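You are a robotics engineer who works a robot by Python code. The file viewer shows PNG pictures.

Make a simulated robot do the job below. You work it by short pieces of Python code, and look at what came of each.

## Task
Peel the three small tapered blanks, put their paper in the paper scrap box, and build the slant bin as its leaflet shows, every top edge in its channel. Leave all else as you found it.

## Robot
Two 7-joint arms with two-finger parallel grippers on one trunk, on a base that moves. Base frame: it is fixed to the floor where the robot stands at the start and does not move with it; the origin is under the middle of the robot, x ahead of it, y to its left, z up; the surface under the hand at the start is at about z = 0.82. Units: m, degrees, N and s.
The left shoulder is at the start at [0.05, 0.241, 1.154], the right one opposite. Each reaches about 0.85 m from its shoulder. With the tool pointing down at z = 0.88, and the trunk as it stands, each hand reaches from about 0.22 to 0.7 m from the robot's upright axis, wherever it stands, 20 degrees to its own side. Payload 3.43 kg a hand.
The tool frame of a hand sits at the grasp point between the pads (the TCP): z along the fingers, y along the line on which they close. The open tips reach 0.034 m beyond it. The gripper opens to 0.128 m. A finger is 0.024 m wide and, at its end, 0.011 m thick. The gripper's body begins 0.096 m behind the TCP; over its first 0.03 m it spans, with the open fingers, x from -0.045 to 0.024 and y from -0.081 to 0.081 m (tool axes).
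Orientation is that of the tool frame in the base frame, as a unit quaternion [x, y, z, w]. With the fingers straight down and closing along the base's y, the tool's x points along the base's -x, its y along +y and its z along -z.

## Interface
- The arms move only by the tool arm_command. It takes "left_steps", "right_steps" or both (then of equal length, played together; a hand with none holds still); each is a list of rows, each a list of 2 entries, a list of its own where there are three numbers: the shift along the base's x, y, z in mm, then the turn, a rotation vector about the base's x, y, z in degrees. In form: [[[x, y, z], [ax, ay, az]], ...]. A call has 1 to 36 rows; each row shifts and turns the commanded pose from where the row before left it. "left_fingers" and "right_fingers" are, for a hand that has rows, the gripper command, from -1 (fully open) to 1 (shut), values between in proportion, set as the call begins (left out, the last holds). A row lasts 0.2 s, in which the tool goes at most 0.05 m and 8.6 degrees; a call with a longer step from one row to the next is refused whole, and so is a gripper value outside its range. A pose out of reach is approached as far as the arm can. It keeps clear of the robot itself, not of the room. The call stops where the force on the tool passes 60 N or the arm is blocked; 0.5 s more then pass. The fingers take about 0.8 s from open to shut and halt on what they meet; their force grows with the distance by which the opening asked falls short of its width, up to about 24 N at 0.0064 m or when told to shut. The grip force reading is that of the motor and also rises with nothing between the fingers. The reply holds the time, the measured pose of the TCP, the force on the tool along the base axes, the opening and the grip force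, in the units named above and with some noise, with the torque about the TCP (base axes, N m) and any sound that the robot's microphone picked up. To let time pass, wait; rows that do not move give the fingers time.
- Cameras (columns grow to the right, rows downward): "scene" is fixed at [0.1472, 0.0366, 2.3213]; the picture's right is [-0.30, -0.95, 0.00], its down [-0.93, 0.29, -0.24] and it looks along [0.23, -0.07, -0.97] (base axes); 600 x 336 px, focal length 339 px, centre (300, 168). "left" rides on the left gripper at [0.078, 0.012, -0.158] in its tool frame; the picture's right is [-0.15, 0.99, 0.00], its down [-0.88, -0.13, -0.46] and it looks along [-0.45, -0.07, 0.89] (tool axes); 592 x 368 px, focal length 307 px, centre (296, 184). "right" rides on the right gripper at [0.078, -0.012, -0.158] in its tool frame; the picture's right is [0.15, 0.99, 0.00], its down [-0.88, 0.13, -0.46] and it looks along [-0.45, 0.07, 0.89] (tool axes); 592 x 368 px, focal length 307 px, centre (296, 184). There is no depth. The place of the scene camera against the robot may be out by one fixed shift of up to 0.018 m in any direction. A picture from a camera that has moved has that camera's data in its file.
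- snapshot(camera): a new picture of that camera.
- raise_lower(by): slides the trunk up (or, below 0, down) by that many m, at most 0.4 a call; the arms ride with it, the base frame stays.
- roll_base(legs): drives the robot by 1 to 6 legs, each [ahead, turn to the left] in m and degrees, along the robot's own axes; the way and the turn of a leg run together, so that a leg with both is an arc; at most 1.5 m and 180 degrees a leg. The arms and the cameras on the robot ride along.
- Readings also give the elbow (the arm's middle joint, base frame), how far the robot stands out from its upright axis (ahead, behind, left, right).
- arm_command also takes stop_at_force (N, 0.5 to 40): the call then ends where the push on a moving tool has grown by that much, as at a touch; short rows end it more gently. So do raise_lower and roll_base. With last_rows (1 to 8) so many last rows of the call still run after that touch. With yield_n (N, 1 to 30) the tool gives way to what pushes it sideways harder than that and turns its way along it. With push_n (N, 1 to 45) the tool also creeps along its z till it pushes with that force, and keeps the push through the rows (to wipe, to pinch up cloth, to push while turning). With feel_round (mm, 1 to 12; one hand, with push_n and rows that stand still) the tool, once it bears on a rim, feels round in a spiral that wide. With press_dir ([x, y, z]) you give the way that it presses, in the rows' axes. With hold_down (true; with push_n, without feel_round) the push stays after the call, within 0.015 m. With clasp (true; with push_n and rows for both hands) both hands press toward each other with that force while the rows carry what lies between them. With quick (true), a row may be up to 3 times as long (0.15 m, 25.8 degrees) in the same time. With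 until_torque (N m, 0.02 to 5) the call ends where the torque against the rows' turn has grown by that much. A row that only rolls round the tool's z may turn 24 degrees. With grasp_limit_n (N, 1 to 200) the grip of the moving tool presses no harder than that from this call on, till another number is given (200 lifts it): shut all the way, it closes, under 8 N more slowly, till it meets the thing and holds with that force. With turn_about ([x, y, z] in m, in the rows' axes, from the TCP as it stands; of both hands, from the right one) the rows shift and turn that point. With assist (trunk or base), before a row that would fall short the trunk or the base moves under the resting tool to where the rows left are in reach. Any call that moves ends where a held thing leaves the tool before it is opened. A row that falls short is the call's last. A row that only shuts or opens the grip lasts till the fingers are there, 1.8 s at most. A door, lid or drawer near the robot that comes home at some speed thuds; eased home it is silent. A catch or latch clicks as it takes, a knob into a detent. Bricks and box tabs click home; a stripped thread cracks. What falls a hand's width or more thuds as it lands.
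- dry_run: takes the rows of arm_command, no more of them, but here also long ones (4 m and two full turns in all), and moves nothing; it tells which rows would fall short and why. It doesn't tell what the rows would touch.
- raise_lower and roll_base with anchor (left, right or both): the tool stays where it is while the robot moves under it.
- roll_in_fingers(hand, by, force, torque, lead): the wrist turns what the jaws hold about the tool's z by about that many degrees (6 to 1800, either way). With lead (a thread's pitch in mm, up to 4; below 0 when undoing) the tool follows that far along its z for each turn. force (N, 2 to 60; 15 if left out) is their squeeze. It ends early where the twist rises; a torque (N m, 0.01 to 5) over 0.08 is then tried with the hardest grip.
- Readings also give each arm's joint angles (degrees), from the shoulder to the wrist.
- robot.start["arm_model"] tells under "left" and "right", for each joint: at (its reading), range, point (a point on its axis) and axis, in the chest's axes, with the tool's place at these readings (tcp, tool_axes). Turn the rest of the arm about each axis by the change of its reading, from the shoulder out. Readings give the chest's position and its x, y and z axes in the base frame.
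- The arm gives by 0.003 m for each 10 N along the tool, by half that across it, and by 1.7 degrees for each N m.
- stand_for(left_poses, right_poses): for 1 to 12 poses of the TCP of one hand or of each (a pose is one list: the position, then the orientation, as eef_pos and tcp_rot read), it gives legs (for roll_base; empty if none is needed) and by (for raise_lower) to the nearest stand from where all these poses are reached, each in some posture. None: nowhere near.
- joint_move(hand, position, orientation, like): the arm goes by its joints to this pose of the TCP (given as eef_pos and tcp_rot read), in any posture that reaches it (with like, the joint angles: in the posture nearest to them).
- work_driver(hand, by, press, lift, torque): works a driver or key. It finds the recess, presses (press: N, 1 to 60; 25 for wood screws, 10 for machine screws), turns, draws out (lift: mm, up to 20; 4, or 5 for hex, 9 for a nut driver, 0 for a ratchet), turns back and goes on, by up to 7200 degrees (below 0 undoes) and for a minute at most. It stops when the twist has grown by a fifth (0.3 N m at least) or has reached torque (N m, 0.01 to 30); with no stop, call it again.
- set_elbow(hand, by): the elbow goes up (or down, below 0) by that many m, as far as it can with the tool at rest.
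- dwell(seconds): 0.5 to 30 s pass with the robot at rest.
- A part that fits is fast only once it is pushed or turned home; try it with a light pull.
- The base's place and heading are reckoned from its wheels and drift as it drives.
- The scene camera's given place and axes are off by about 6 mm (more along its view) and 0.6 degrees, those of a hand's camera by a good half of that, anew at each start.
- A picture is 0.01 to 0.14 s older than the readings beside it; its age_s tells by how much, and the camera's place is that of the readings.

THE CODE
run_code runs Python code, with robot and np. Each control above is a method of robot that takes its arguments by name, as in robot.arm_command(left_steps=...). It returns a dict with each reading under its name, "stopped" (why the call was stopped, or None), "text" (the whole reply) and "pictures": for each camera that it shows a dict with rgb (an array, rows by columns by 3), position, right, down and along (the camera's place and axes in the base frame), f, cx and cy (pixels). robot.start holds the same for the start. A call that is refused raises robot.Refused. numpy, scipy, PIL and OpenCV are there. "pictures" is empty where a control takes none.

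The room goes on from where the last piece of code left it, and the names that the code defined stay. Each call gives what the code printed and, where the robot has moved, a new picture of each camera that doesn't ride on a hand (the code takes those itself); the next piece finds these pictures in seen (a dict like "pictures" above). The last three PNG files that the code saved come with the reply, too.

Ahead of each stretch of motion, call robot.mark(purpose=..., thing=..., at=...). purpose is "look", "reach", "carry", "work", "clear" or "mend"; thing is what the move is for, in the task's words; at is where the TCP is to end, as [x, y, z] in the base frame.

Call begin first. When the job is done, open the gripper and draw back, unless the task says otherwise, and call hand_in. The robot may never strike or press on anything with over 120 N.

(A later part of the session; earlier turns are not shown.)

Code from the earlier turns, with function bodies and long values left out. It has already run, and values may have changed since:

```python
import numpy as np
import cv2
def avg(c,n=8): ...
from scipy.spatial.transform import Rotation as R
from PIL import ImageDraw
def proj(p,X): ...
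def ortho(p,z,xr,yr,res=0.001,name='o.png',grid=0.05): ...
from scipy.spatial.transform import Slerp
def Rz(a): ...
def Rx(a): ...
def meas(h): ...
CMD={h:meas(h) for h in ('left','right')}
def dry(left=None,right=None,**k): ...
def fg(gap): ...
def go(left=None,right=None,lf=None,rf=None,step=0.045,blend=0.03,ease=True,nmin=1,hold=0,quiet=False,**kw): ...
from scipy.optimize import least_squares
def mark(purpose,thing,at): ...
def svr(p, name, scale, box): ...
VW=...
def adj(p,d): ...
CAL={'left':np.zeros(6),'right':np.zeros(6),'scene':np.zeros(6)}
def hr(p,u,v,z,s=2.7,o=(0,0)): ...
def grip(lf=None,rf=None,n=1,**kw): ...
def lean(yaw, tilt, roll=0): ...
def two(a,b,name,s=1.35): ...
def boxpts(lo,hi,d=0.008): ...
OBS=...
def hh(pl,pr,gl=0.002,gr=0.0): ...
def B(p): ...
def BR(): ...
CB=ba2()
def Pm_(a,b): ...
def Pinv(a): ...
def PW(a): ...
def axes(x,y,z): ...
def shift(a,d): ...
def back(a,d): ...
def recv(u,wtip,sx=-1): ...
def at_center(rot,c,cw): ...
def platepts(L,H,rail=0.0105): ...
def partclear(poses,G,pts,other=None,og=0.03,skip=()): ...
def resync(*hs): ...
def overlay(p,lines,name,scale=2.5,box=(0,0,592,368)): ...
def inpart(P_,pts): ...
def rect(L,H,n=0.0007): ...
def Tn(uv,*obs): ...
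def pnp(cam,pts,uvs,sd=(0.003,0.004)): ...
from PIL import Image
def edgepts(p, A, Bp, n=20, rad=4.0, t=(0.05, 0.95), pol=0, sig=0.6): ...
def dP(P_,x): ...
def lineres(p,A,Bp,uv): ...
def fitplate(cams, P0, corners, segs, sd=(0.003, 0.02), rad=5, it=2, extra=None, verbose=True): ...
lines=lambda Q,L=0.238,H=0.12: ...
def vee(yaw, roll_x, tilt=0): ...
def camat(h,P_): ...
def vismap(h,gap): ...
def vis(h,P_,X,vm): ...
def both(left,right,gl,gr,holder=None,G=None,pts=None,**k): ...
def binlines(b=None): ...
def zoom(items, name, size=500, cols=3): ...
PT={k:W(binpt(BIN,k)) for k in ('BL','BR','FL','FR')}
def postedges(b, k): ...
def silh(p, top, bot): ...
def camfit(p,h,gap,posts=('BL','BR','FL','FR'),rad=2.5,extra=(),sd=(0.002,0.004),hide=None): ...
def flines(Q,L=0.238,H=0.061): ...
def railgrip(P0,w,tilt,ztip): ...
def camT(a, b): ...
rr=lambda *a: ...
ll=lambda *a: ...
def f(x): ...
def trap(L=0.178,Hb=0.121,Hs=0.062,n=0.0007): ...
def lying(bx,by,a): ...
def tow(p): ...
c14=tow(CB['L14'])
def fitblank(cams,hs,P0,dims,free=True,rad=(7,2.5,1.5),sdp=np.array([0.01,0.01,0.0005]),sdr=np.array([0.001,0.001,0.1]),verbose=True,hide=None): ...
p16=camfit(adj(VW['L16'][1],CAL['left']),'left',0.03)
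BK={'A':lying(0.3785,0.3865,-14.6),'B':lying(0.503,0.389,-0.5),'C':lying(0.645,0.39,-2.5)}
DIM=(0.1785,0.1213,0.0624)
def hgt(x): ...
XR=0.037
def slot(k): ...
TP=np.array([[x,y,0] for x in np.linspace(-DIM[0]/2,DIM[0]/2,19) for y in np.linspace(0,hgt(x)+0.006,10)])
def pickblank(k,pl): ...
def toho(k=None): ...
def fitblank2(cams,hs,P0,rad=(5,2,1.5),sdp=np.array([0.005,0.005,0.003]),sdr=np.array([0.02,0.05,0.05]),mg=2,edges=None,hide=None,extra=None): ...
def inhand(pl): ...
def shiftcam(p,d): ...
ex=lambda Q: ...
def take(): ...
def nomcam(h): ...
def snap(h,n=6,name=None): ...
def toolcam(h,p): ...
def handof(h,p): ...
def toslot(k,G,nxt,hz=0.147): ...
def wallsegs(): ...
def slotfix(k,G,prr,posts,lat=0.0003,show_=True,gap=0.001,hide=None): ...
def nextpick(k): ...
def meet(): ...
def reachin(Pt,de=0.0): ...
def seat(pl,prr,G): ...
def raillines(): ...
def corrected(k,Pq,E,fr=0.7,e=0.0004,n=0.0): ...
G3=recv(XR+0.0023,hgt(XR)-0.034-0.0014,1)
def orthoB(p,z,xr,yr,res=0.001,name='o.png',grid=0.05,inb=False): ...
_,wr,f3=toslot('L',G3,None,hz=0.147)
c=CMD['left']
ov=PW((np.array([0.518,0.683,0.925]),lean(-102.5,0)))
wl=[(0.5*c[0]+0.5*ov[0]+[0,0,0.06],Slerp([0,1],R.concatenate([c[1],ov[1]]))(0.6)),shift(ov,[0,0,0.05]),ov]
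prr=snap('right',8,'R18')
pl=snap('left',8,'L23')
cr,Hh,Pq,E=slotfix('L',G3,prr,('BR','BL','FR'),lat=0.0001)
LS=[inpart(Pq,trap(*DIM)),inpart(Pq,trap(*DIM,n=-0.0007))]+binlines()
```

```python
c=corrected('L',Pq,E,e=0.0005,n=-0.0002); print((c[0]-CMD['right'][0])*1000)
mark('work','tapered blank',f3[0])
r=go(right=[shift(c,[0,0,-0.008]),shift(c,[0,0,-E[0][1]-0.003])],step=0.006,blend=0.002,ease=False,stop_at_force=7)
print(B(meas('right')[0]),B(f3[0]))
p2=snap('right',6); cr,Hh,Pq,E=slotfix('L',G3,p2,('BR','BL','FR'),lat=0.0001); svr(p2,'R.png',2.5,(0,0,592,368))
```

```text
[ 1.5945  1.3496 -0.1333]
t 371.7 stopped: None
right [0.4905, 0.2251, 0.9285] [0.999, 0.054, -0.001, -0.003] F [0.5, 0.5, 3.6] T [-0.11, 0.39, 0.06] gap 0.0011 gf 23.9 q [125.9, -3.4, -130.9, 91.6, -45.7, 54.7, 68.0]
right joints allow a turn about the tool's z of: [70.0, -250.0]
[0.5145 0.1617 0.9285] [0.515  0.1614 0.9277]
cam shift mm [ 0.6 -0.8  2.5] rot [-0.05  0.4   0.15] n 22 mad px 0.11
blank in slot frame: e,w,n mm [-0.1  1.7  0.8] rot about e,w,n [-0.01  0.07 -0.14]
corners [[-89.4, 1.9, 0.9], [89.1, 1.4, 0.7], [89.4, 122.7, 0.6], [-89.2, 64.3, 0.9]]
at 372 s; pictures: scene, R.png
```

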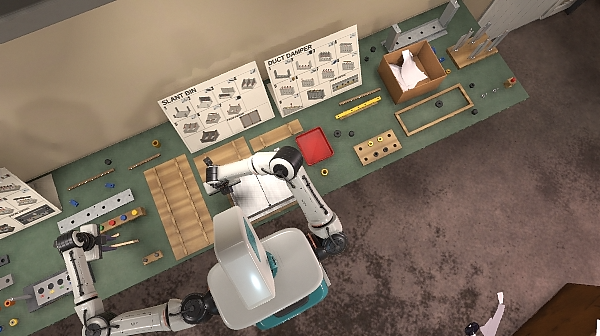

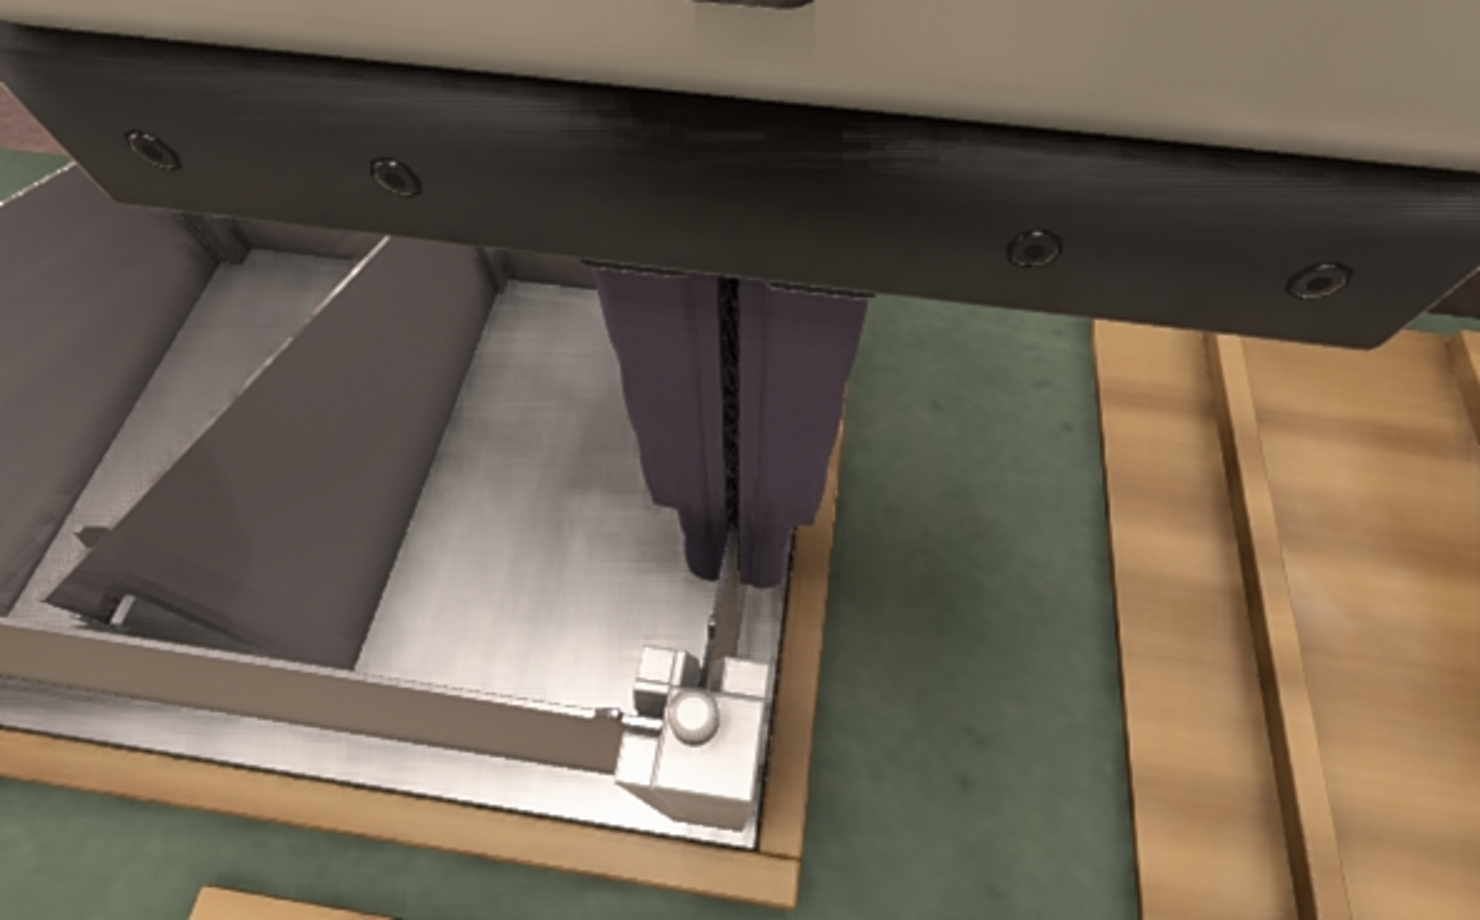

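```python
OBS['sideL']=((0.39,0.1596,0.82),(0.56,0.1636,0.952))
p21=adj(VW['L21'][1],CAL['left'])
Pb21=fitblank2([p21],[('left',0.114)],PW(BK['B']),rad=(7,2.5,1.5),mg=3,sdr=np.array([0.003,0.003,0.05]))
def partview(p,P_,xr,yr,res,name,n=0.0007,grid=0.005):
    xs=np.arange(xr[0],xr[1],res); ys=np.arange(yr[1],yr[0],-res); X,Y=np.meshgrid(xs,ys)
    uv=proj(p,inpart(P_,np.stack([X.ravel(),Y.ravel(),np.full(X.size,n)],1))).reshape(X.shape+(2,)).astype(np.float32)
    I=Image.fromarray(cv2.remap(p['rgb'],uv[...,0]-0.5,uv[...,1]-0.5,cv2.INTER_CUBIC)); d=ImageDraw.Draw(I,'RGBA')
    for x in np.arange(np.ceil(xr[0]/grid)*grid,xr[1],grid):
        c=(x-xr[0])/res; d.line([(c,0),(c,I.height)],fill=(0,255,255,60)); d.text((c+2,2),'%.0f'%(x*1000),fill=(255,255,0))
    for y in np.arange(np.ceil(yr[0]/grid)*grid,yr[1],grid):
        c=(yr[1]-y)/res; d.line([(0,c),(I.width,c)],fill=(0,255,255,60)); d.text((2,c),'%.0f'%(y*1000),fill=(255,255,0))
    if name: I.save(name)
    return I
SL=np.degrees(np.arctan2(DIM[1]-DIM[2],DIM[0])); print(SL)
EDGE=(np.array([0,hgt(0),0]),Rz(SL))
p20=adj(VW['L20'][1],CAL['left']); Pb20=fitblank2([p20],[('left',0.114)],PW(BK['A']),rad=(7,2.5,1.5),mg=3,sdr=np.array([0.003,0.003,0.05]))
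ims=[partview(p,Pm_(P_,EDGE),xr,(-0.012,0.014),0.00005,None) for p,P_ in ((p20,Pb20),(p21,Pb21)) for xr in ((-0.1,-0.065),(0.065,0.1))]
def grid(ims,cols,name):
    w,h=ims[0].size; Wd=Image.new('RGB',(w*cols,h*((len(ims)+cols-1)//cols)))
    for i,im in enumerate(ims): Wd.paste(im,((i%cols)*w,(i//cols)*h))
    Wd.save(name)
grid(ims,2,'T.png')
orthoB(pl,0.832,(0.47,0.66),(0.58,0.82),0.0002,'o1.png',grid=0.01)
```

```text
d [-1.  -2.6  1.5] [-0.11 -0.1  -0.13] [(0, 22, -0.1), (1, 20, 0.1), (2, 22, -0.1), (3, 22, 0.0)]
18.26144261856336
d [-0.4 -1.1  0.6] [ 0.01 -0.12 -0.04] [(0, 22, -0.1), (1, 22, 0.0), (2, 22, -0.1), (3, 22, -0.0)]
at 372 s; pictures: T.png, o1.png
```

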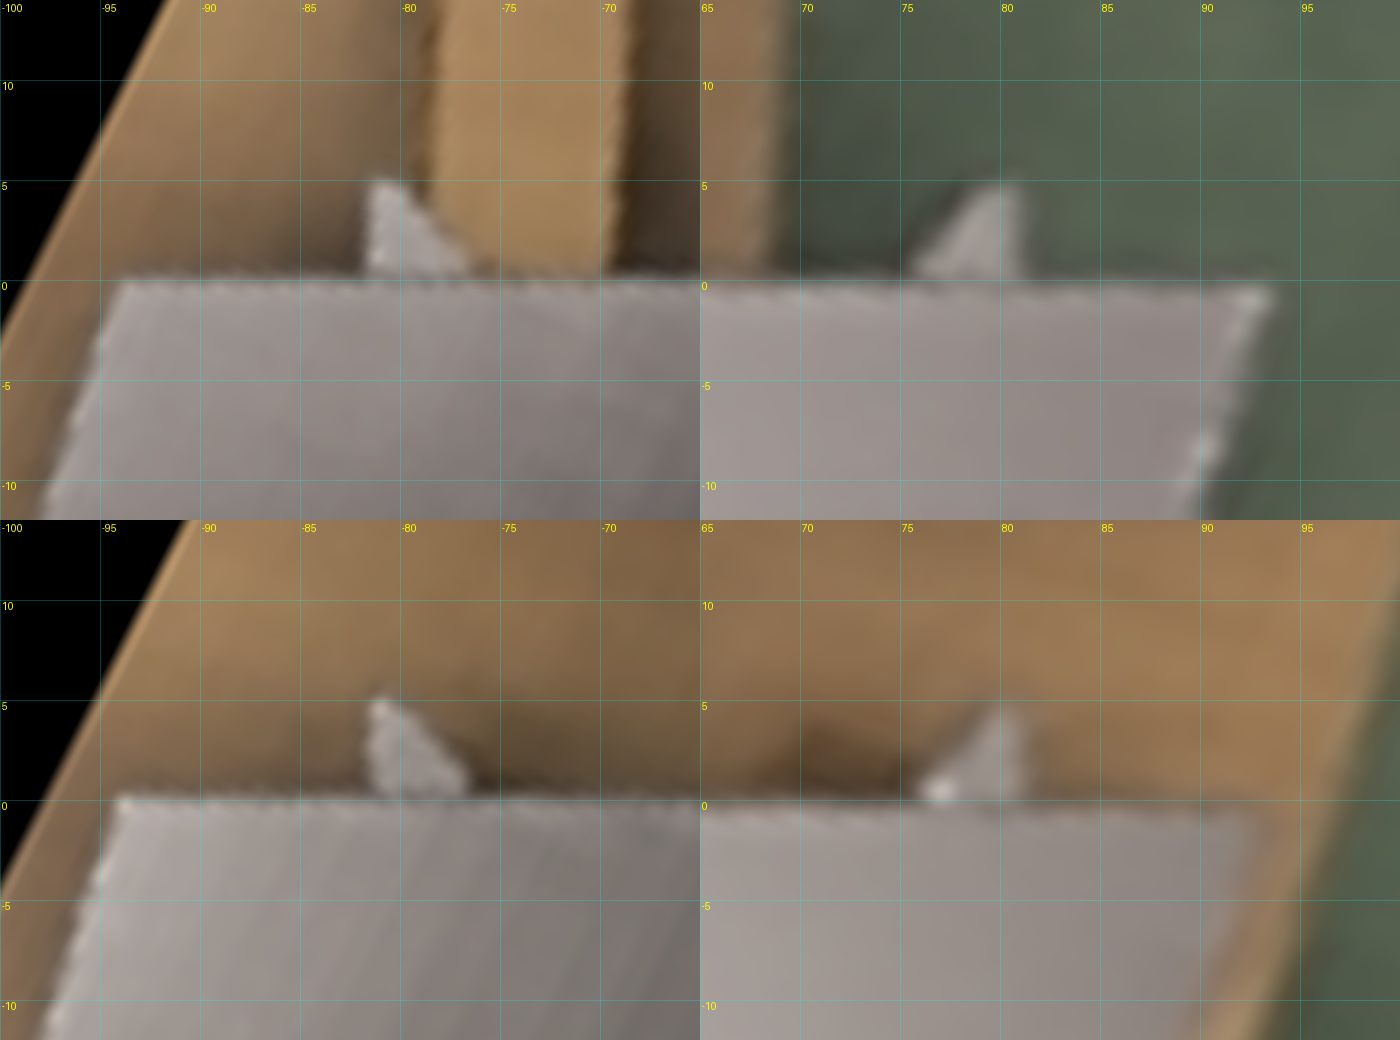

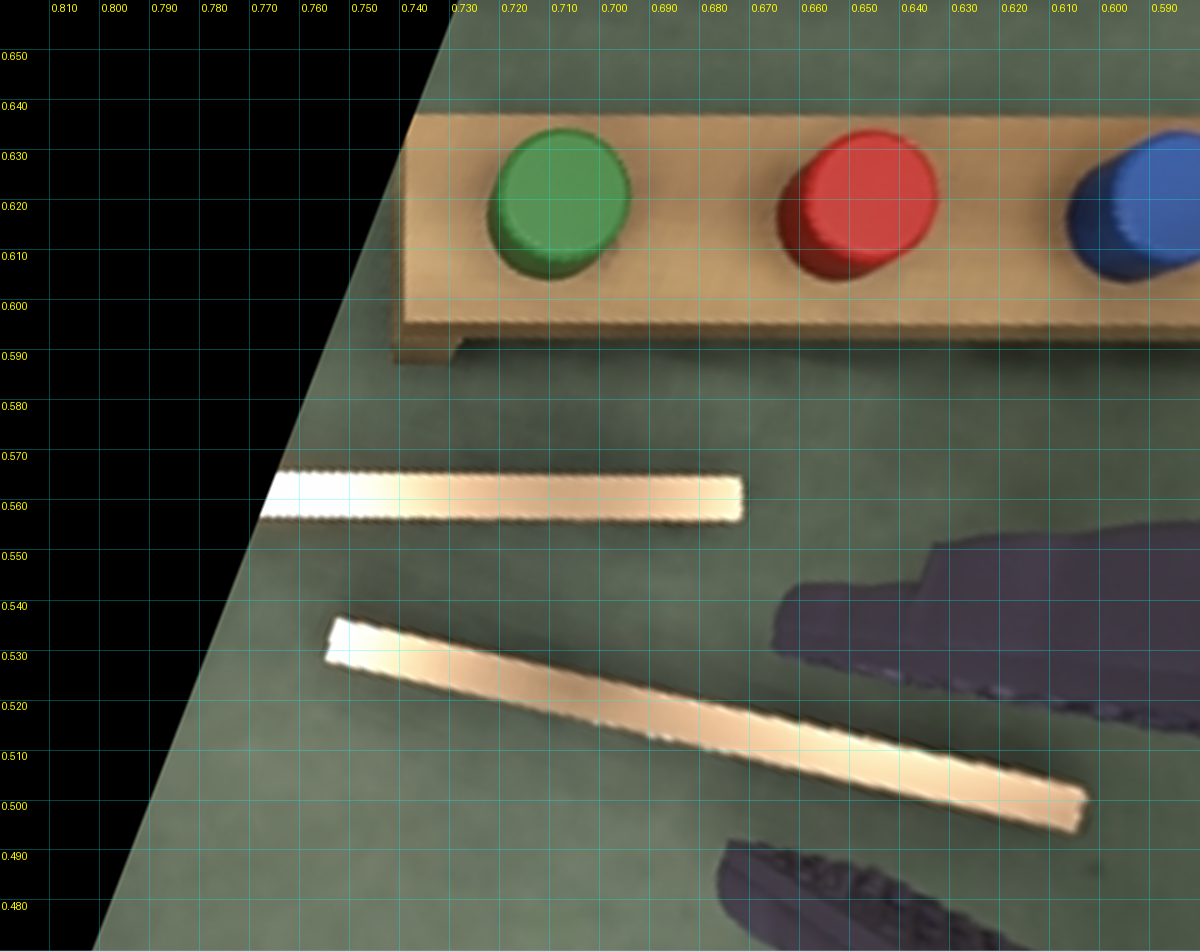

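```python
p15=camfit(adj(VW['R15'][1],CAL['right']),'right',0.001,posts=('BR','FL'),rad=3)
p17c=camfit(adj(VW['L17'][1],CAL['left']),'left',0.03,posts=('BL','BR','FL'),rad=6,sd=(0.004,0.006))
orthoB(c14,0.828,(0.70,0.98),(0.36,0.90),0.0005,'o1.png',grid=0.02)
orthoB(p16,0.828,(0.40,0.90),(-0.80,-0.15),0.0006,'o2.png',grid=0.05)
for k in ('L11','R4','L12','R5','L13'): print(k,CB[k]['position'],CB[k]['along'])
```

```text
cam shift mm [ 0.1 -0.4  2.2] rot [-0.01  0.07  0.13] n 57 mad px 0.19
cam shift mm [ 2.3 -3.1 -0. ] rot [-0.13  0.1  -0.08] n 79 mad px 0.22
L11 [0.4175 0.6546 1.1929] [ 0.4524 -0.3869 -0.8035]
R4 [0.3303 0.2538 1.1343] [ 0.8415  0.277  -0.4639]
L12 [0.4968 0.6324 1.1797] [ 0.4511 -0.4218 -0.7865]
R5 [0.4093 0.2693 1.126 ] [ 0.8561  0.2318 -0.4619]
L13 [0.595  0.4082 1.2209] [ 0.4558 -0.5028 -0.7345]
at 372 s; pictures: o1.png, o2.png
```

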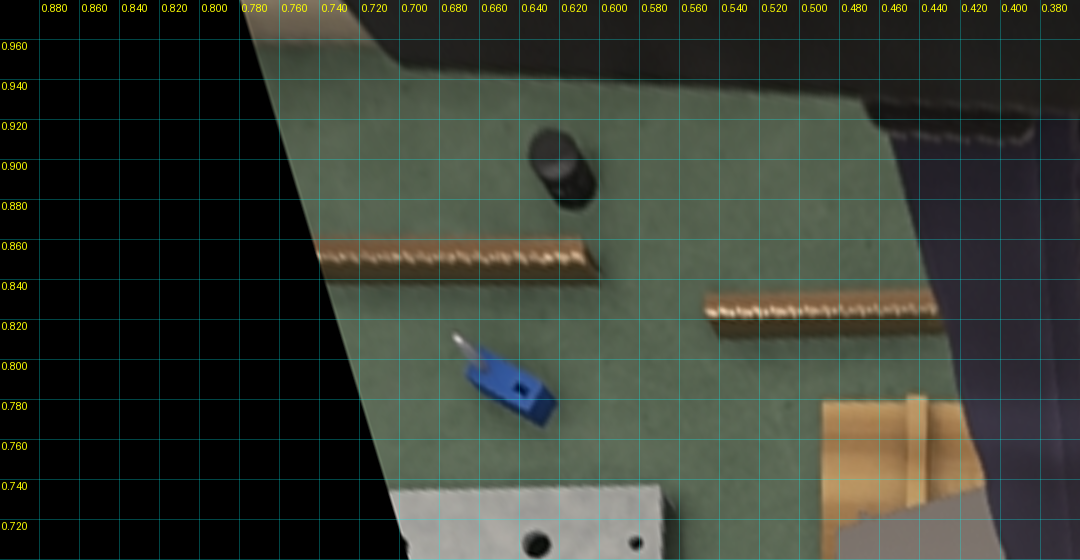

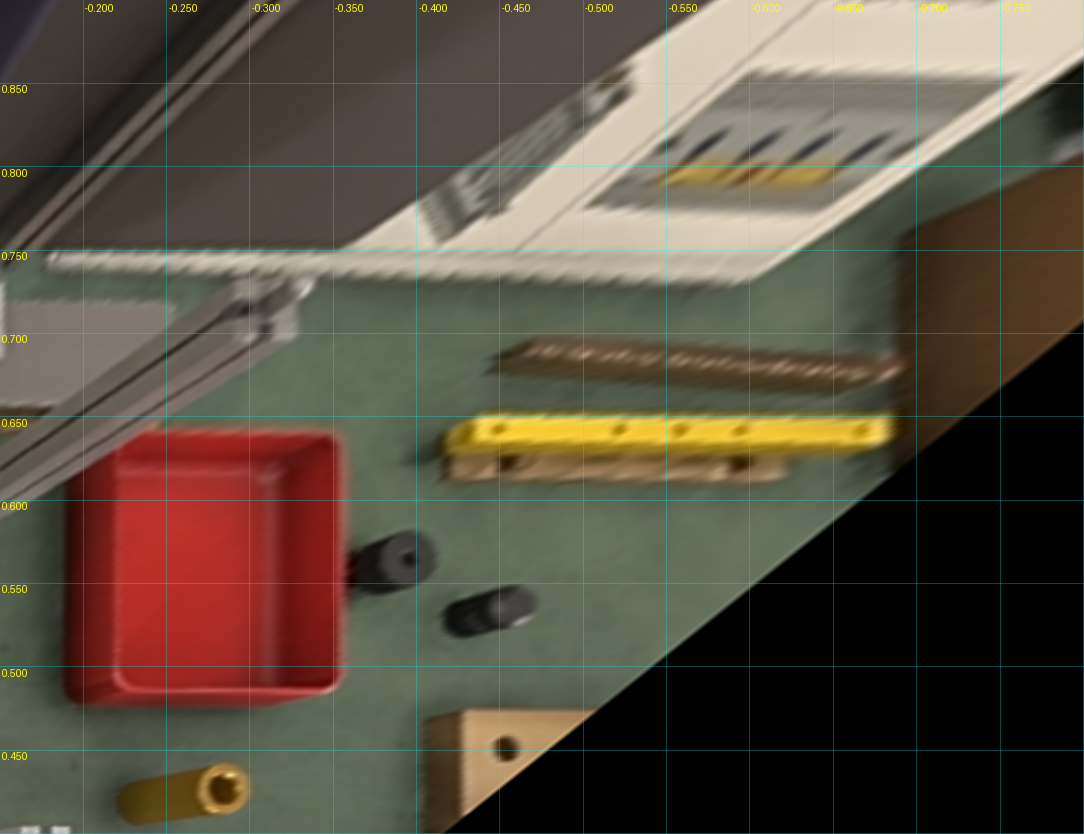

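```python
def crect(L,Wd=0.0087): return np.array([[-L/2,-Wd/2,0],[L/2,-Wd/2,0],[L/2,Wd/2,0],[-L/2,Wd/2,0],[-L/2,-Wd/2,0]])
def fitchan(cams,hs,P0,L,rad=(5,2.0,1.5),sdp=(0.01,0.01,0.002),sdr=(0.001,0.002,0.1),sdL=0.002,sdW=0.0005,mg=3,edges=(0,1,2,3),Wd=0.0087,pol=0):
    vms=[vismap(h,g) for h,g in hs]; x=np.zeros(8)
    for rd in rad:
        C=inpart(dP(P0,x),crect(L+x[6],Wd+x[7])); E=[]
        for p,vm in zip(cams,vms):
            for i in edges:
                uv=proj(p,C[:4]); dd=uv[(i+1)%4]-uv[i]; nn=np.array([-dd[1],dd[0]]); sg=np.sign(nn@(uv.mean(0)-uv[i]))
                e=[a for a,g in edgepts(p,C[i],C[i+1],3 if i%2 else 24,min(rd,3.5) if i%2==0 else rd,(0.35,0.65) if i%2 else (0.03,0.97),pol=sg*pol) if g>4 and vm[int(368-a[1]),int(592-a[0])]>mg]
                if e: E.append((p,i,np.array(e)))
        def f(x):
            C=inpart(dP(P0,x),crect(L+x[6],Wd+x[7]))
            return np.concatenate([lineres(p,C[i],C[i+1],uv)/0.4 for p,i,uv in E]+[x[:3]/sdp,x[3:6]/sdr,[x[6]/sdL,x[7]/sdW]])
        s=least_squares(f,x,x_scale=0.001,loss='soft_l1'); x=s.x
    C=inpart(dP(P0,x),crect(L+x[6],Wd+x[7]))
    print('d',(x[:3]*1000).round(1),np.degrees(x[3:6]).round(2),'L %.4f W %.4f'%(L+x[6],Wd+x[7]),[(i,len(uv),float(np.median(lineres(p,C[i],C[i+1],uv)).round(1)),float(np.std(lineres(p,C[i],C[i+1],uv)).round(1))) for p,i,uv in E])
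    return dP(P0,x),L+x[6]
# channel frame: origin mid top face, x along it (toward the hand's camera), z up
S3=PW((np.array([0.515,0.6785,0.832]),Rz(90-12.8)))
S3,Ls=fitchan([pl],[('left',0.028)],S3,0.153,pol=1,sdp=(0.01,0.01,0.0005))
print(B(S3[0]))
GC=(np.array([0,0,0.034-0.0085]),axes([1,0,0],[0,-1,0],[0,0,-1]))
resync('left'); g=Pm_(S3,GC); print(B(g[0]))
mark('reach','short channel',g[0])
r=go(left=[shift(g,[0,0,0.03]),g],right=[CMD['right']],rf=fg(0.03),step=0.02,stop_at_force=3.5)
p2=snap('left',8,'L24'); overlay(p2,[inpart(S3,crect(Ls))],'L.png')
```

```text
d [0.5 0.  0. ] [-0.    0.01 -0.06] L 0.1542 W 0.0088 [(0, 24, 0.0, 0.1), (1, 3, 0.1, 0.1), (2, 24, 0.0, 0.2), (3, 3, 0.0, 0.1)]
[0.5151 0.679  0.832 ]
left cmd-meas mm [0.2 2.2 1.6] deg [ 0.16 -0.01  0.12]
[0.5151 0.679  0.8575]
t 375.2 stopped: stopped in row 5 (left hand): the force on the tool changed by as much as was asked; the commanded pose now lies on the row's line, as far along as the tool got
left [0.4329, 0.7372, 0.8683] [0.746, 0.666, 0.002, -0.001] F [-0.8, -0.2, 1.5] T [0.0, 0.02, -0.02] gap 0.0277 gf 0.1 q [74.9, 78.0, -80.7, 82.6, 87.5, -84.0, -99.6]
right [0.4903, 0.225, 0.9285] [0.999, 0.054, -0.001, -0.003] F [0.6, -0.3, -0.2] T [-0.02, -0.01, 0.02] gap 0.0303 gf 0.0 q [125.9, -3.4, -130.9, 91.6, -45.7, 54.7, 68.0]
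left joints allow a turn about the tool's z of: [70.0, -270.0]
right joints allow a turn about the tool's z of: [80.0, -250.0]
stopped in row 5 (left hand): the force on the tool changed by as much as was asked; the commanded pose now lies on the row's line, as far along as the tool got
at 375 s; pictures: scene, L.png
```

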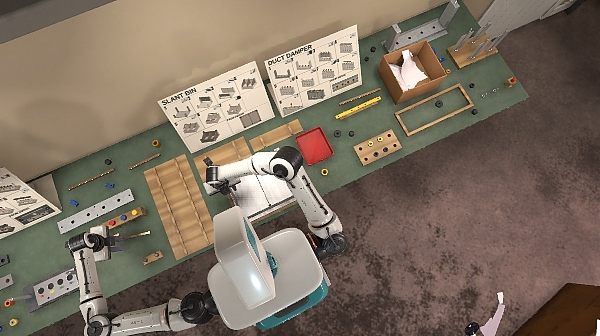

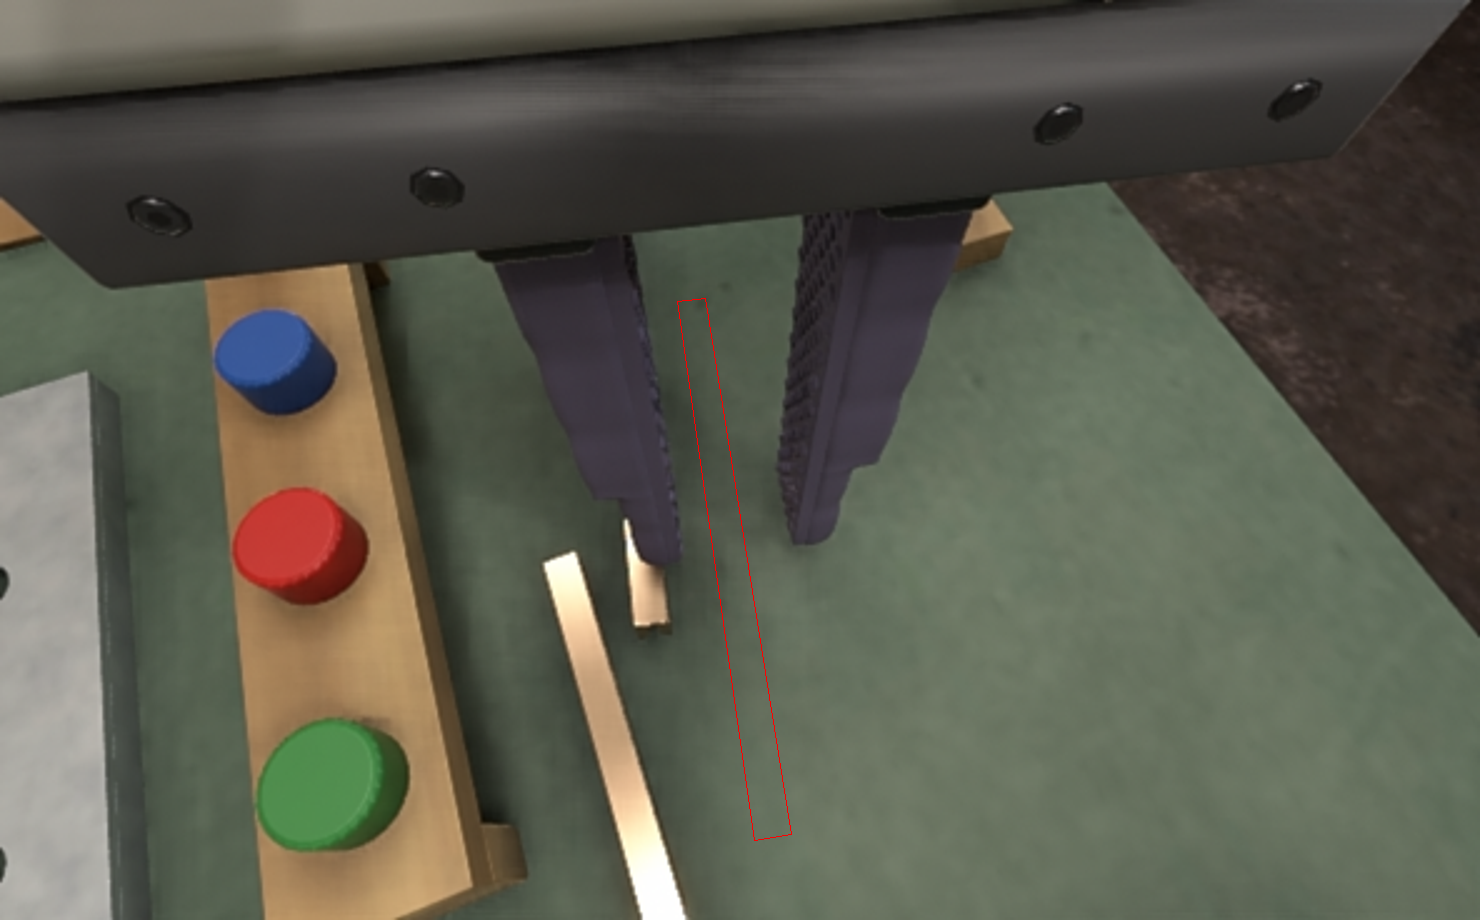

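```python
s=avg('scene',8)
Image.fromarray(s['rgb']).crop((80,195,180,275)).resize((1000,800),Image.BICUBIC).save('S.png')
svr(p2,'L.png',10,(225,170,305,270))
for u,v in ((633,627),(668,624),(624,520)): print(hr(p2,u,v,0.834,2.5))
print(r['text'])
```

```text
[0.547  0.6972 0.834 ]
[0.5386 0.6997 0.834 ]
[0.5404 0.6686 0.834 ]
clock: 375.2
left_eef_pos: [0.4329, 0.7372, 0.8683]
left_tcp_rot: [0.746, 0.666, 0.002, -0.001]
left_contact_force: [-0.8, -0.2, 1.5]
left_wrist_torque: [0.0, 0.02, -0.02]
left_finger_gap: 0.0277
left_gripper_force: 0.1
left_joint angles: [74.9, 78.0, -80.7, 82.6, 87.5, -84.0, -99.6]
left_elbow: [0.1356, 0.7002, 1.1326]
right_eef_pos: [0.4903, 0.225, 0.9285]
right_tcp_rot: [0.999, 0.054, -0.001, -0.003]
right_contact_force: [0.6, -0.3, -0.2]
right_wrist_torque: [-0.02, -0.01, 0.02]
right_finger_gap: 0.0303
right_gripper_force: 0.0
right_joint angles: [125.9, -3.4, -130.9, 91.6, -45.7, 54.7, 68.0]
right_elbow: [0.4106, -0.0159, 1.324]
left joints allow a turn about the tool's z of: [70.0, -270.0]
right joints allow a turn about the tool's z of: [80.0, -250.0]
trunk travel left (down, up): [-0.325, 0.076]
robot x, y, heading: [0.0778, 0.1464, 7.8]
stands out: [0.522, 0.28, 0.633, 0.299]
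chest position: [0.0764, 0.1506, 1.1533]
chest axes: [[0.9911, 0.1331, 0.0002], [-0.1331, 0.9911, 0.0001], [-0.0002, -0.0001, 1.0]]
stopped in row 5 (left hand): the force on the tool changed by as much as was asked; the commanded pose now lies on the row's line, as far along as the tool got
at 375 s; pictures: S.png, L.png
```

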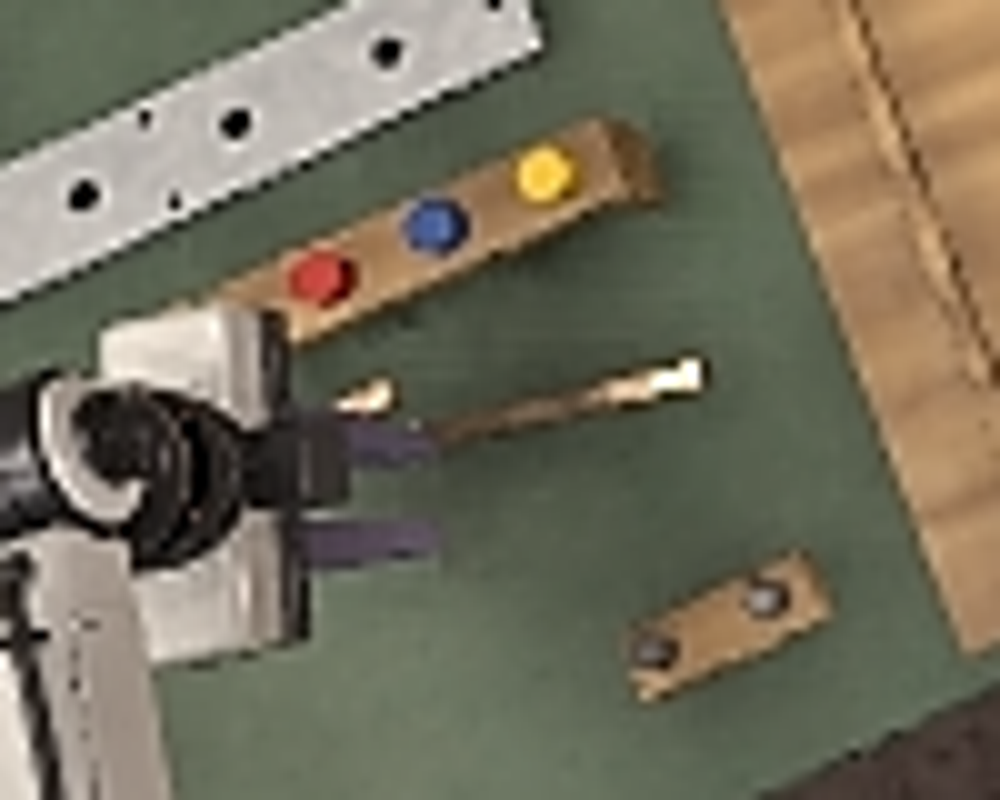

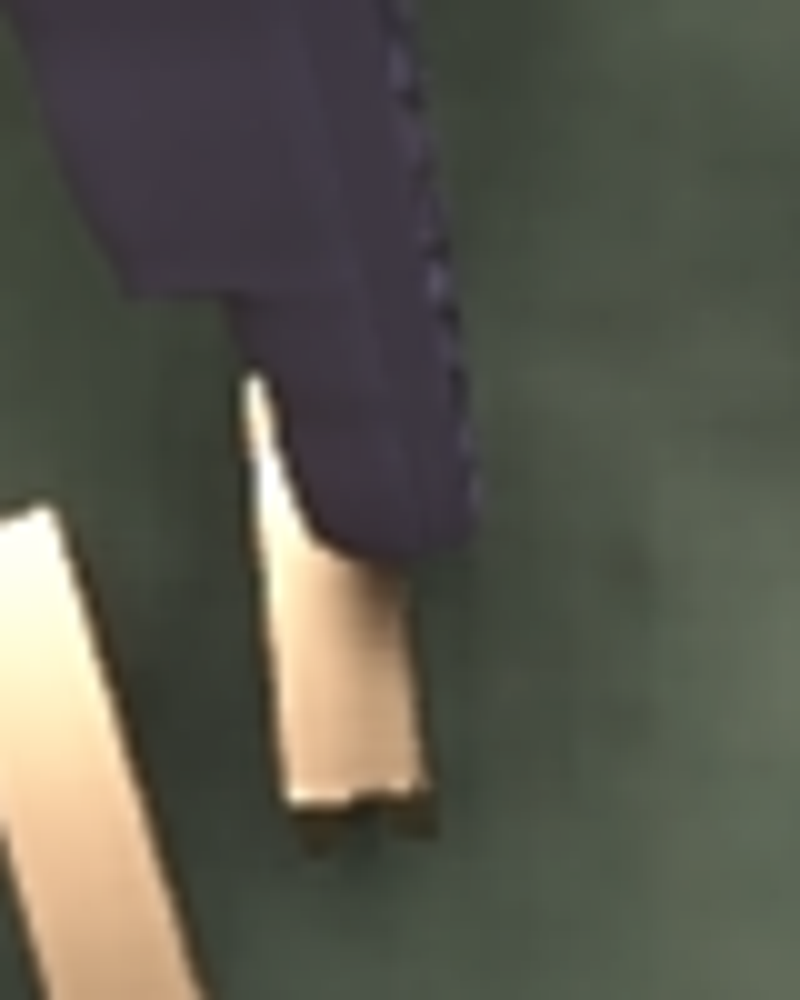

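```python
S3b=PW((np.array([0.526,0.625,0.834]),Rz(90-12.8))); g=Pm_(S3b,GC)
mark('mend','short channel',g[0])
c=CMD['left']
r=go(left=[shift(c,[0,0,0.025]),shift(g,[0,0,0.035])],right=[shift(CMD['right'],[0,0,0.085])],blend=0.012,step=0.025,hold=1)
pl=snap('left',8,'L25'); prr=snap('right',6,'R19')
S3b,Ls=fitchan([pl],[('left',0.028)],S3b,0.153,pol=1,sdp=(0.01,0.01,0.0003))
overlay(pl,[inpart(S3b,crect(Ls))],'L.png'); svr(prr,'R.png',2,(0,0,592,368)); print(B(S3b[0]))
```

```text
t 376.6 stopped: None
left [0.4502, 0.6871, 0.8948] [0.746, 0.666, -0.002, 0.0] F [0.3, 0.2, -0.2] T [-0.01, 0.02, -0.02] gap 0.0279 gf 0.1 q [76.9, 75.3, -78.1, 89.3, 86.8, -89.3, -90.4]
right [0.4891, 0.2251, 1.0123] [0.999, 0.054, -0.001, -0.003] F [0.4, 0.2, 0.4] T [0.03, 0.01, -0.01] gap 0.0303 gf 0.0 q [132.8, 0.4, -124.8, 89.2, -41.1, 65.8, 65.2]
left joints allow a turn about the tool's z of: [80.0, -260.0]
right joints allow a turn about the tool's z of: [130.0, -250.0]
d [-1.2 -0.2  0. ] [ 0.    0.01 -0.05] L 0.1531 W 0.0088 [(0, 24, -0.0, 0.1), (1, 3, -0.0, 0.0), (2, 24, -0.0, 0.1), (3, 3, 0.0, 0.1)]
[0.5259 0.6238 0.834 ]
at 377 s; pictures: scene, L.png, R.png
```

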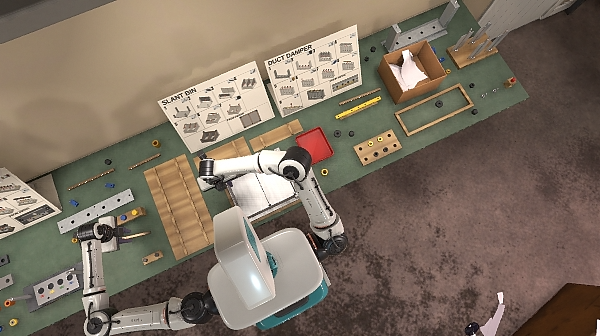

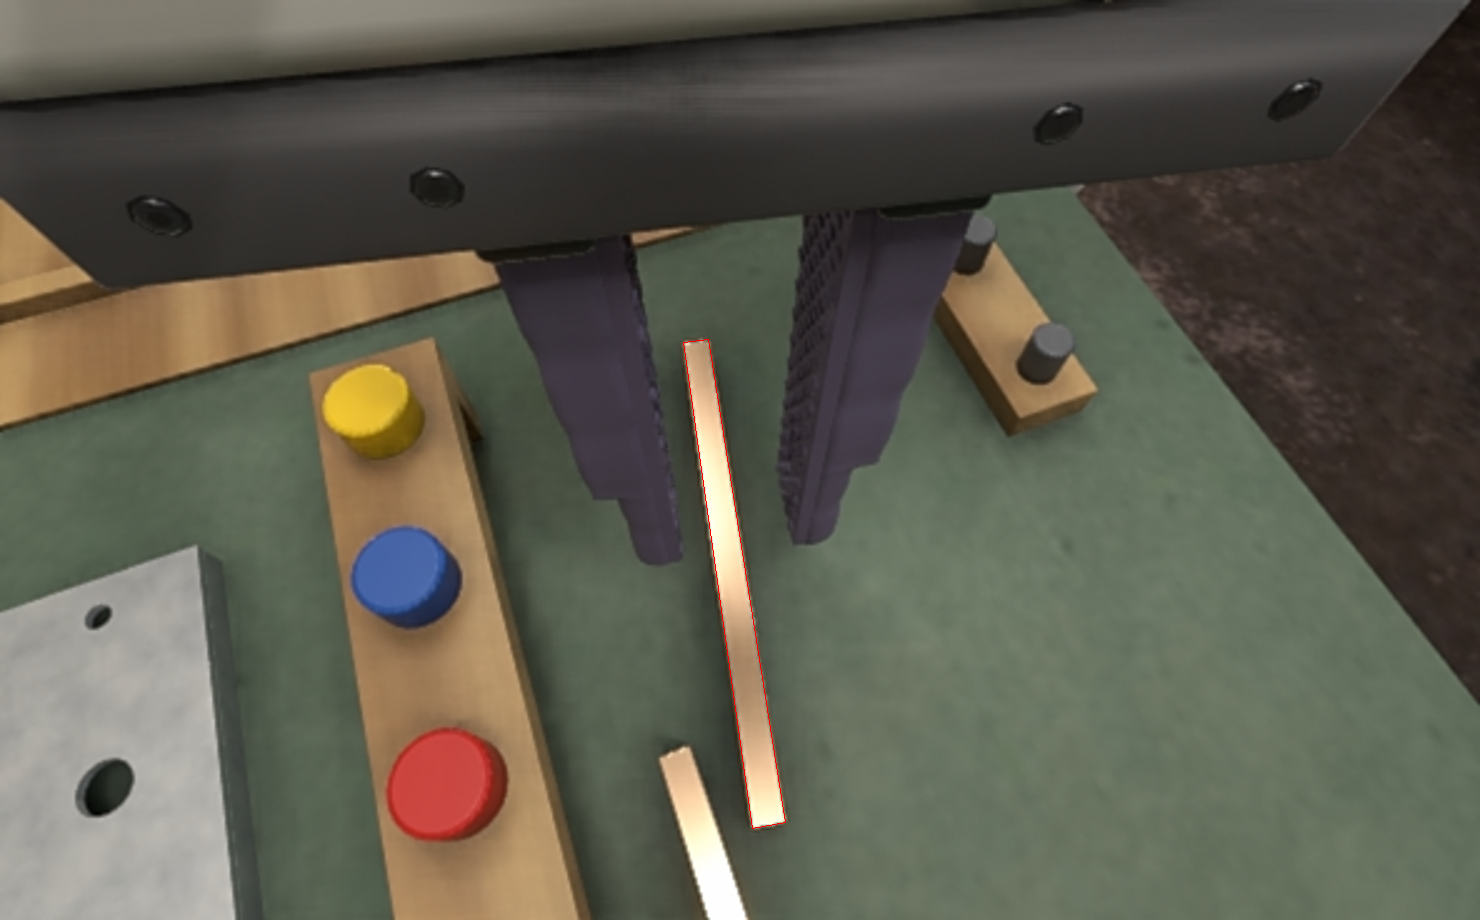

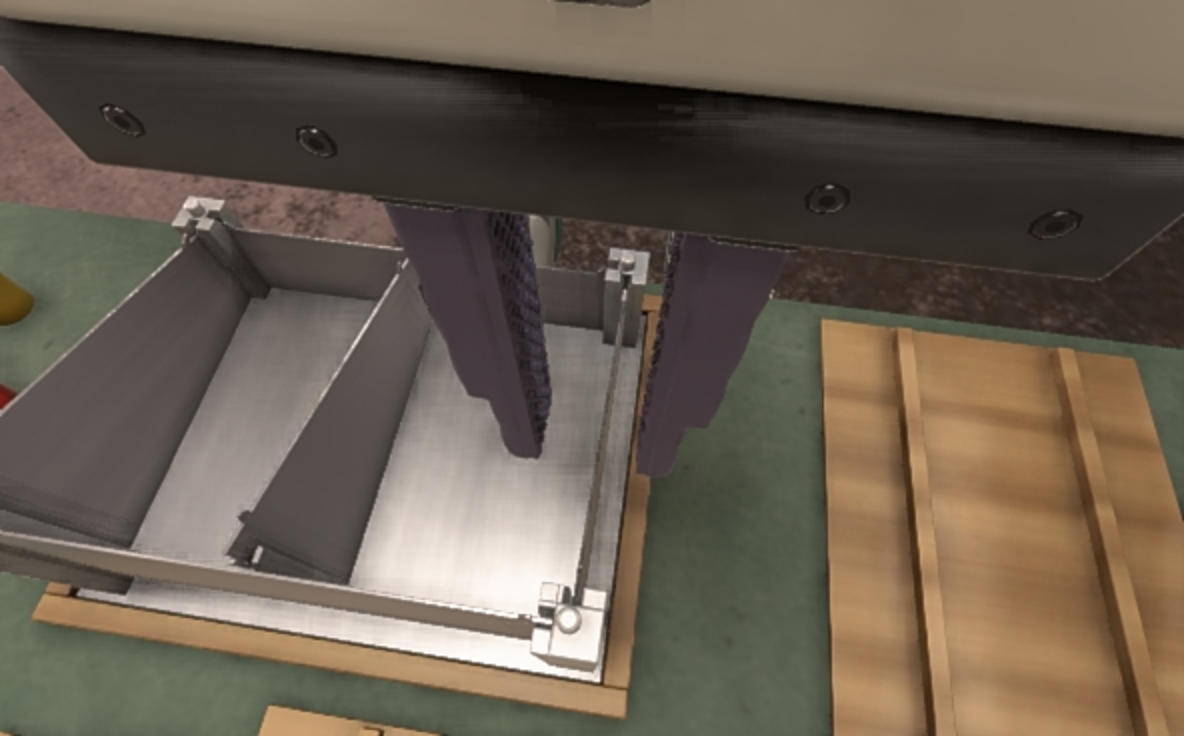

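```python
resync('left'); g=Pm_(S3b,GC)
mark('reach','short channel',g[0])
r=go(left=[g],step=0.02,stop_at_force=3.5)
p1=snap('left',4)
if not r['stopped']:
    r=grip(lf=1,n=1)
p2=snap('left',8,'L26'); two(p1,p2,'L.png')
```

```text
left cmd-meas mm [-0.4 -0.4 -0.3] deg [ 0.15 -0.17  0.14]
t 378.3 stopped: None
left [0.4487, 0.6881, 0.8596] [0.746, 0.666, -0.003, 0.001] F [0.1, -0.3, 0.0] T [0.03, -0.01, 0.01] gap 0.0279 gf 0.0 q [72.9, 74.8, -79.4, 88.7, 85.9, -84.1, -90.5]
left joints allow a turn about the tool's z of: [80.0, -260.0]
t 379.3 stopped: None
left [0.4486, 0.6877, 0.8598] [0.745, 0.667, 0.002, -0.002] F [0.4, -0.4, 0.1] T [0.04, 0.06, -0.02] gap 0.0086 gf 23.6 q [72.9, 75.0, -79.4, 89.3, 85.4, -83.9, -89.9]
left joints allow a turn about the tool's z of: [80.0, -260.0]
at 379 s; pictures: scene, L.png
```

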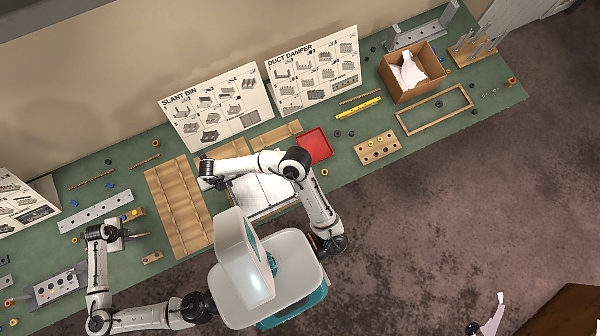

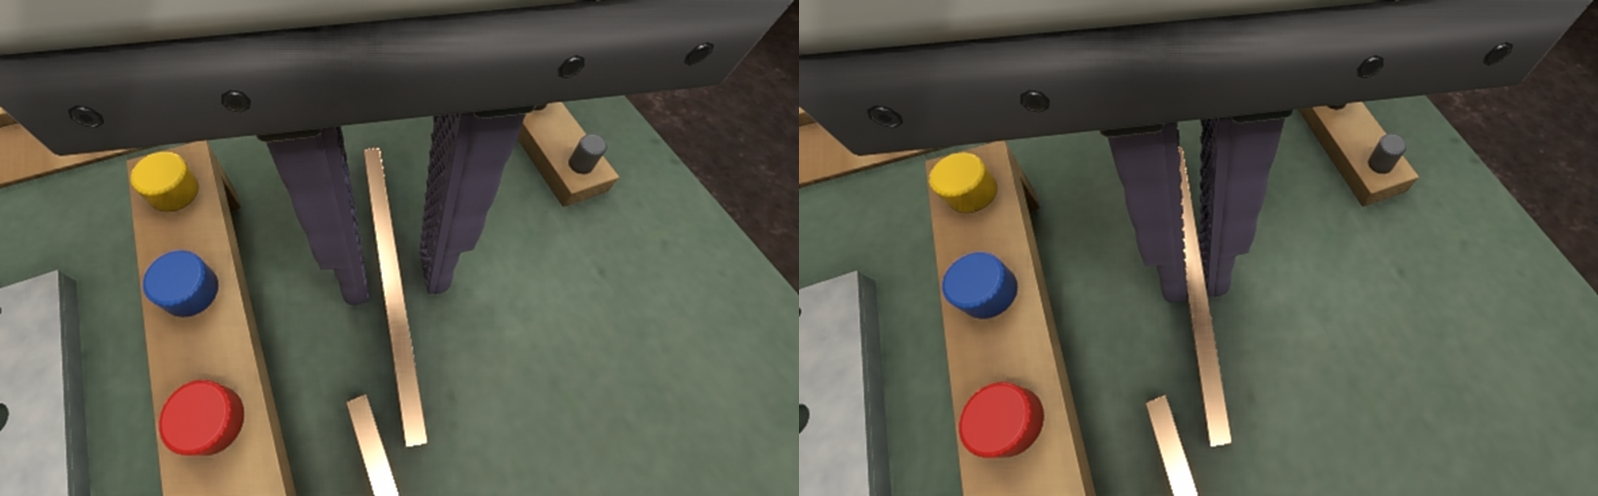

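```python
tl=toolcam('left',p1)
Ci,L_=fitchan([tl],[('left',0.028)],Pinv(GC),0.1525,pol=1,sdp=(0.01,0.01,0.003),sdL=0.0002,sdr=(0.001,0.01,0.05))
GCm=Pm_(Pinv(dP(Pinv(GC),np.array([*(Pm_(GC,Ci)[0]*[1,0,1]),0,0,0]))),(np.zeros(3),R.identity())); print('grip',GCm[0])
ROOF=0.002
def edgeframe(k):
    # frame on the slanted edge: x down the slope, z its normal
    S=slot(k); c,s_=np.cos(np.radians(SL)),np.sin(np.radians(SL))
    return Pm_(S,(np.array([-0.00025,hgt(0),0]),axes([-c,-s_,0],np.cross([-s_,c,0],[-c,-s_,0]),[-s_,c,0])))
def above(Ef,d): return Pm_(Ef,(np.array([0,0,d]),R.identity()))
EM=edgeframe('M'); print(EM[0],EM[1].as_matrix())
seatM=PW(Pm_(above(EM,ROOF),GCm)); hovM=PW(Pm_(above(EM,0.026),GCm))
CP=np.vstack([boxpts((-0.076,-0.0044,-0.012),(0.076,0.0044,0),0.004)])
c=CMD['left']
wl=[shift(c,[0,0,0.075]),PW((np.array([0.50,0.42,1.02]),lean(-55,5))),PW((np.array([0.45,0.14,1.03]),lean(-8,16))),back(hovM,0.03),hovM]
wt=PW((np.array([0.475,-0.145,1.0]),Rx(60)*lean(-90,0)))
wr=[PW((np.array([0.50,0.0,1.04]),Rx(25)*lean(-140,0))),wt]
both(wl,wr,0.0086,0.03,'left',GCm,CP); print(hh(seatM,wt,0.028,0.03))
dry(left=wl+[seatM],right=wr)
```

```text
d [-0.4 -2.2  0. ] [-0.    0.24  0.01] L 0.1525 W 0.0087 [(0, 24, 0.1, 0.1), (1, 3, -0.0, 0.0), (2, 24, -0.0, 0.2), (3, 3, 0.0, 0.1)]
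grip [0.0004 0.     0.0255]
[0.4748 0.0369 0.9168] [[-0.9496 -0.0056 -0.3133]
 [ 0.0053 -1.      0.0017]
 [-0.3134  0.      0.9496]]
19 hands [0.339, 0.357, 0.364, 0.363, 0.355, 0.346, 0.337, 0.328, 0.312, 0.284, 0.258, 0.233, 0.212, 0.194, 0.177, 0.153, 0.126, 0.103, 0.094]
part-other ['-', '-', '-', '-', '-', '-', '-', '-', '-', '-', '-', '-', '-', '-', '-', '-', '-', '-', '-'] part {'bench': 0.024, 'rack': 0.028, 'backwall': 0.025, 'frontwall': 0.02, 'sideM': 0.0, 'sideL': 0.019}
left {'bench': 0.027, 'rack': 0.024, 'sideM': 0.002} right {'sideR': 0.025, 'sideM': 0.038, 'sideL': 0.03}
0.078
19 every row is in reach
at 379 s; pictures: scene
```

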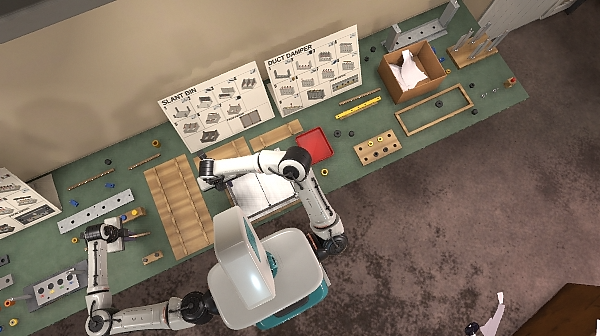

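```python
mark('carry','short channel',seatM[0])
r=go(left=wl,right=wr,step=0.04,hold=2)
pl=snap('left',8,'L27'); prr=snap('right',8,'R20')
def sidelines(ks='LMR'):
    o=[]
    for k in ks:
        Ef=PW(edgeframe(k)); o.append(inpart(Ef,np.array([[-0.094,0,0],[-0.081,0,0],[-0.081,0,0.005],[-0.080,0,0.005],[-0.076,0,0],[0.076,0,0],[0.080,0,0.005],[0.081,0,0.005],[0.081,0,0],[0.094,0,0]])))
    return o
def cbox(P_,L,h=0.012): return [inpart(P_,crect(L)),inpart(P_,crect(L)-[0,0,h])]
Cq=Pm_(handof('left',pl),Pinv(GCm))
LS=sidelines()+binlines()+cbox(Cq,0.152)
overlay(pl,LS,'L.png'); overlay(prr,LS,'R.png')
```

```text
t 384.1 stopped: None
left [0.4485, 0.0977, 0.9657] [-0.054, 0.986, 0.011, 0.159] F [0.1, 0.5, -0.3] T [-0.02, 0.04, -0.05] gap 0.0086 gf 24.0 q [96.9, -5.4, -89.0, 101.3, 79.2, -94.0, 104.8]
right [0.4861, -0.0831, 0.9985] [0.577, 0.646, 0.333, -0.373] F [-1.1, -0.6, 0.3] T [0.0, -0.02, 0.0] gap 0.0303 gf 0.1 q [112.8, 88.2, -120.2, 104.1, -30.5, 71.6, -88.0]
left joints allow a turn about the tool's z of: [270.0, -70.0]
right joints allow a turn about the tool's z of: [260.0, -80.0]
at 384 s; pictures: scene, L.png, R.png
```

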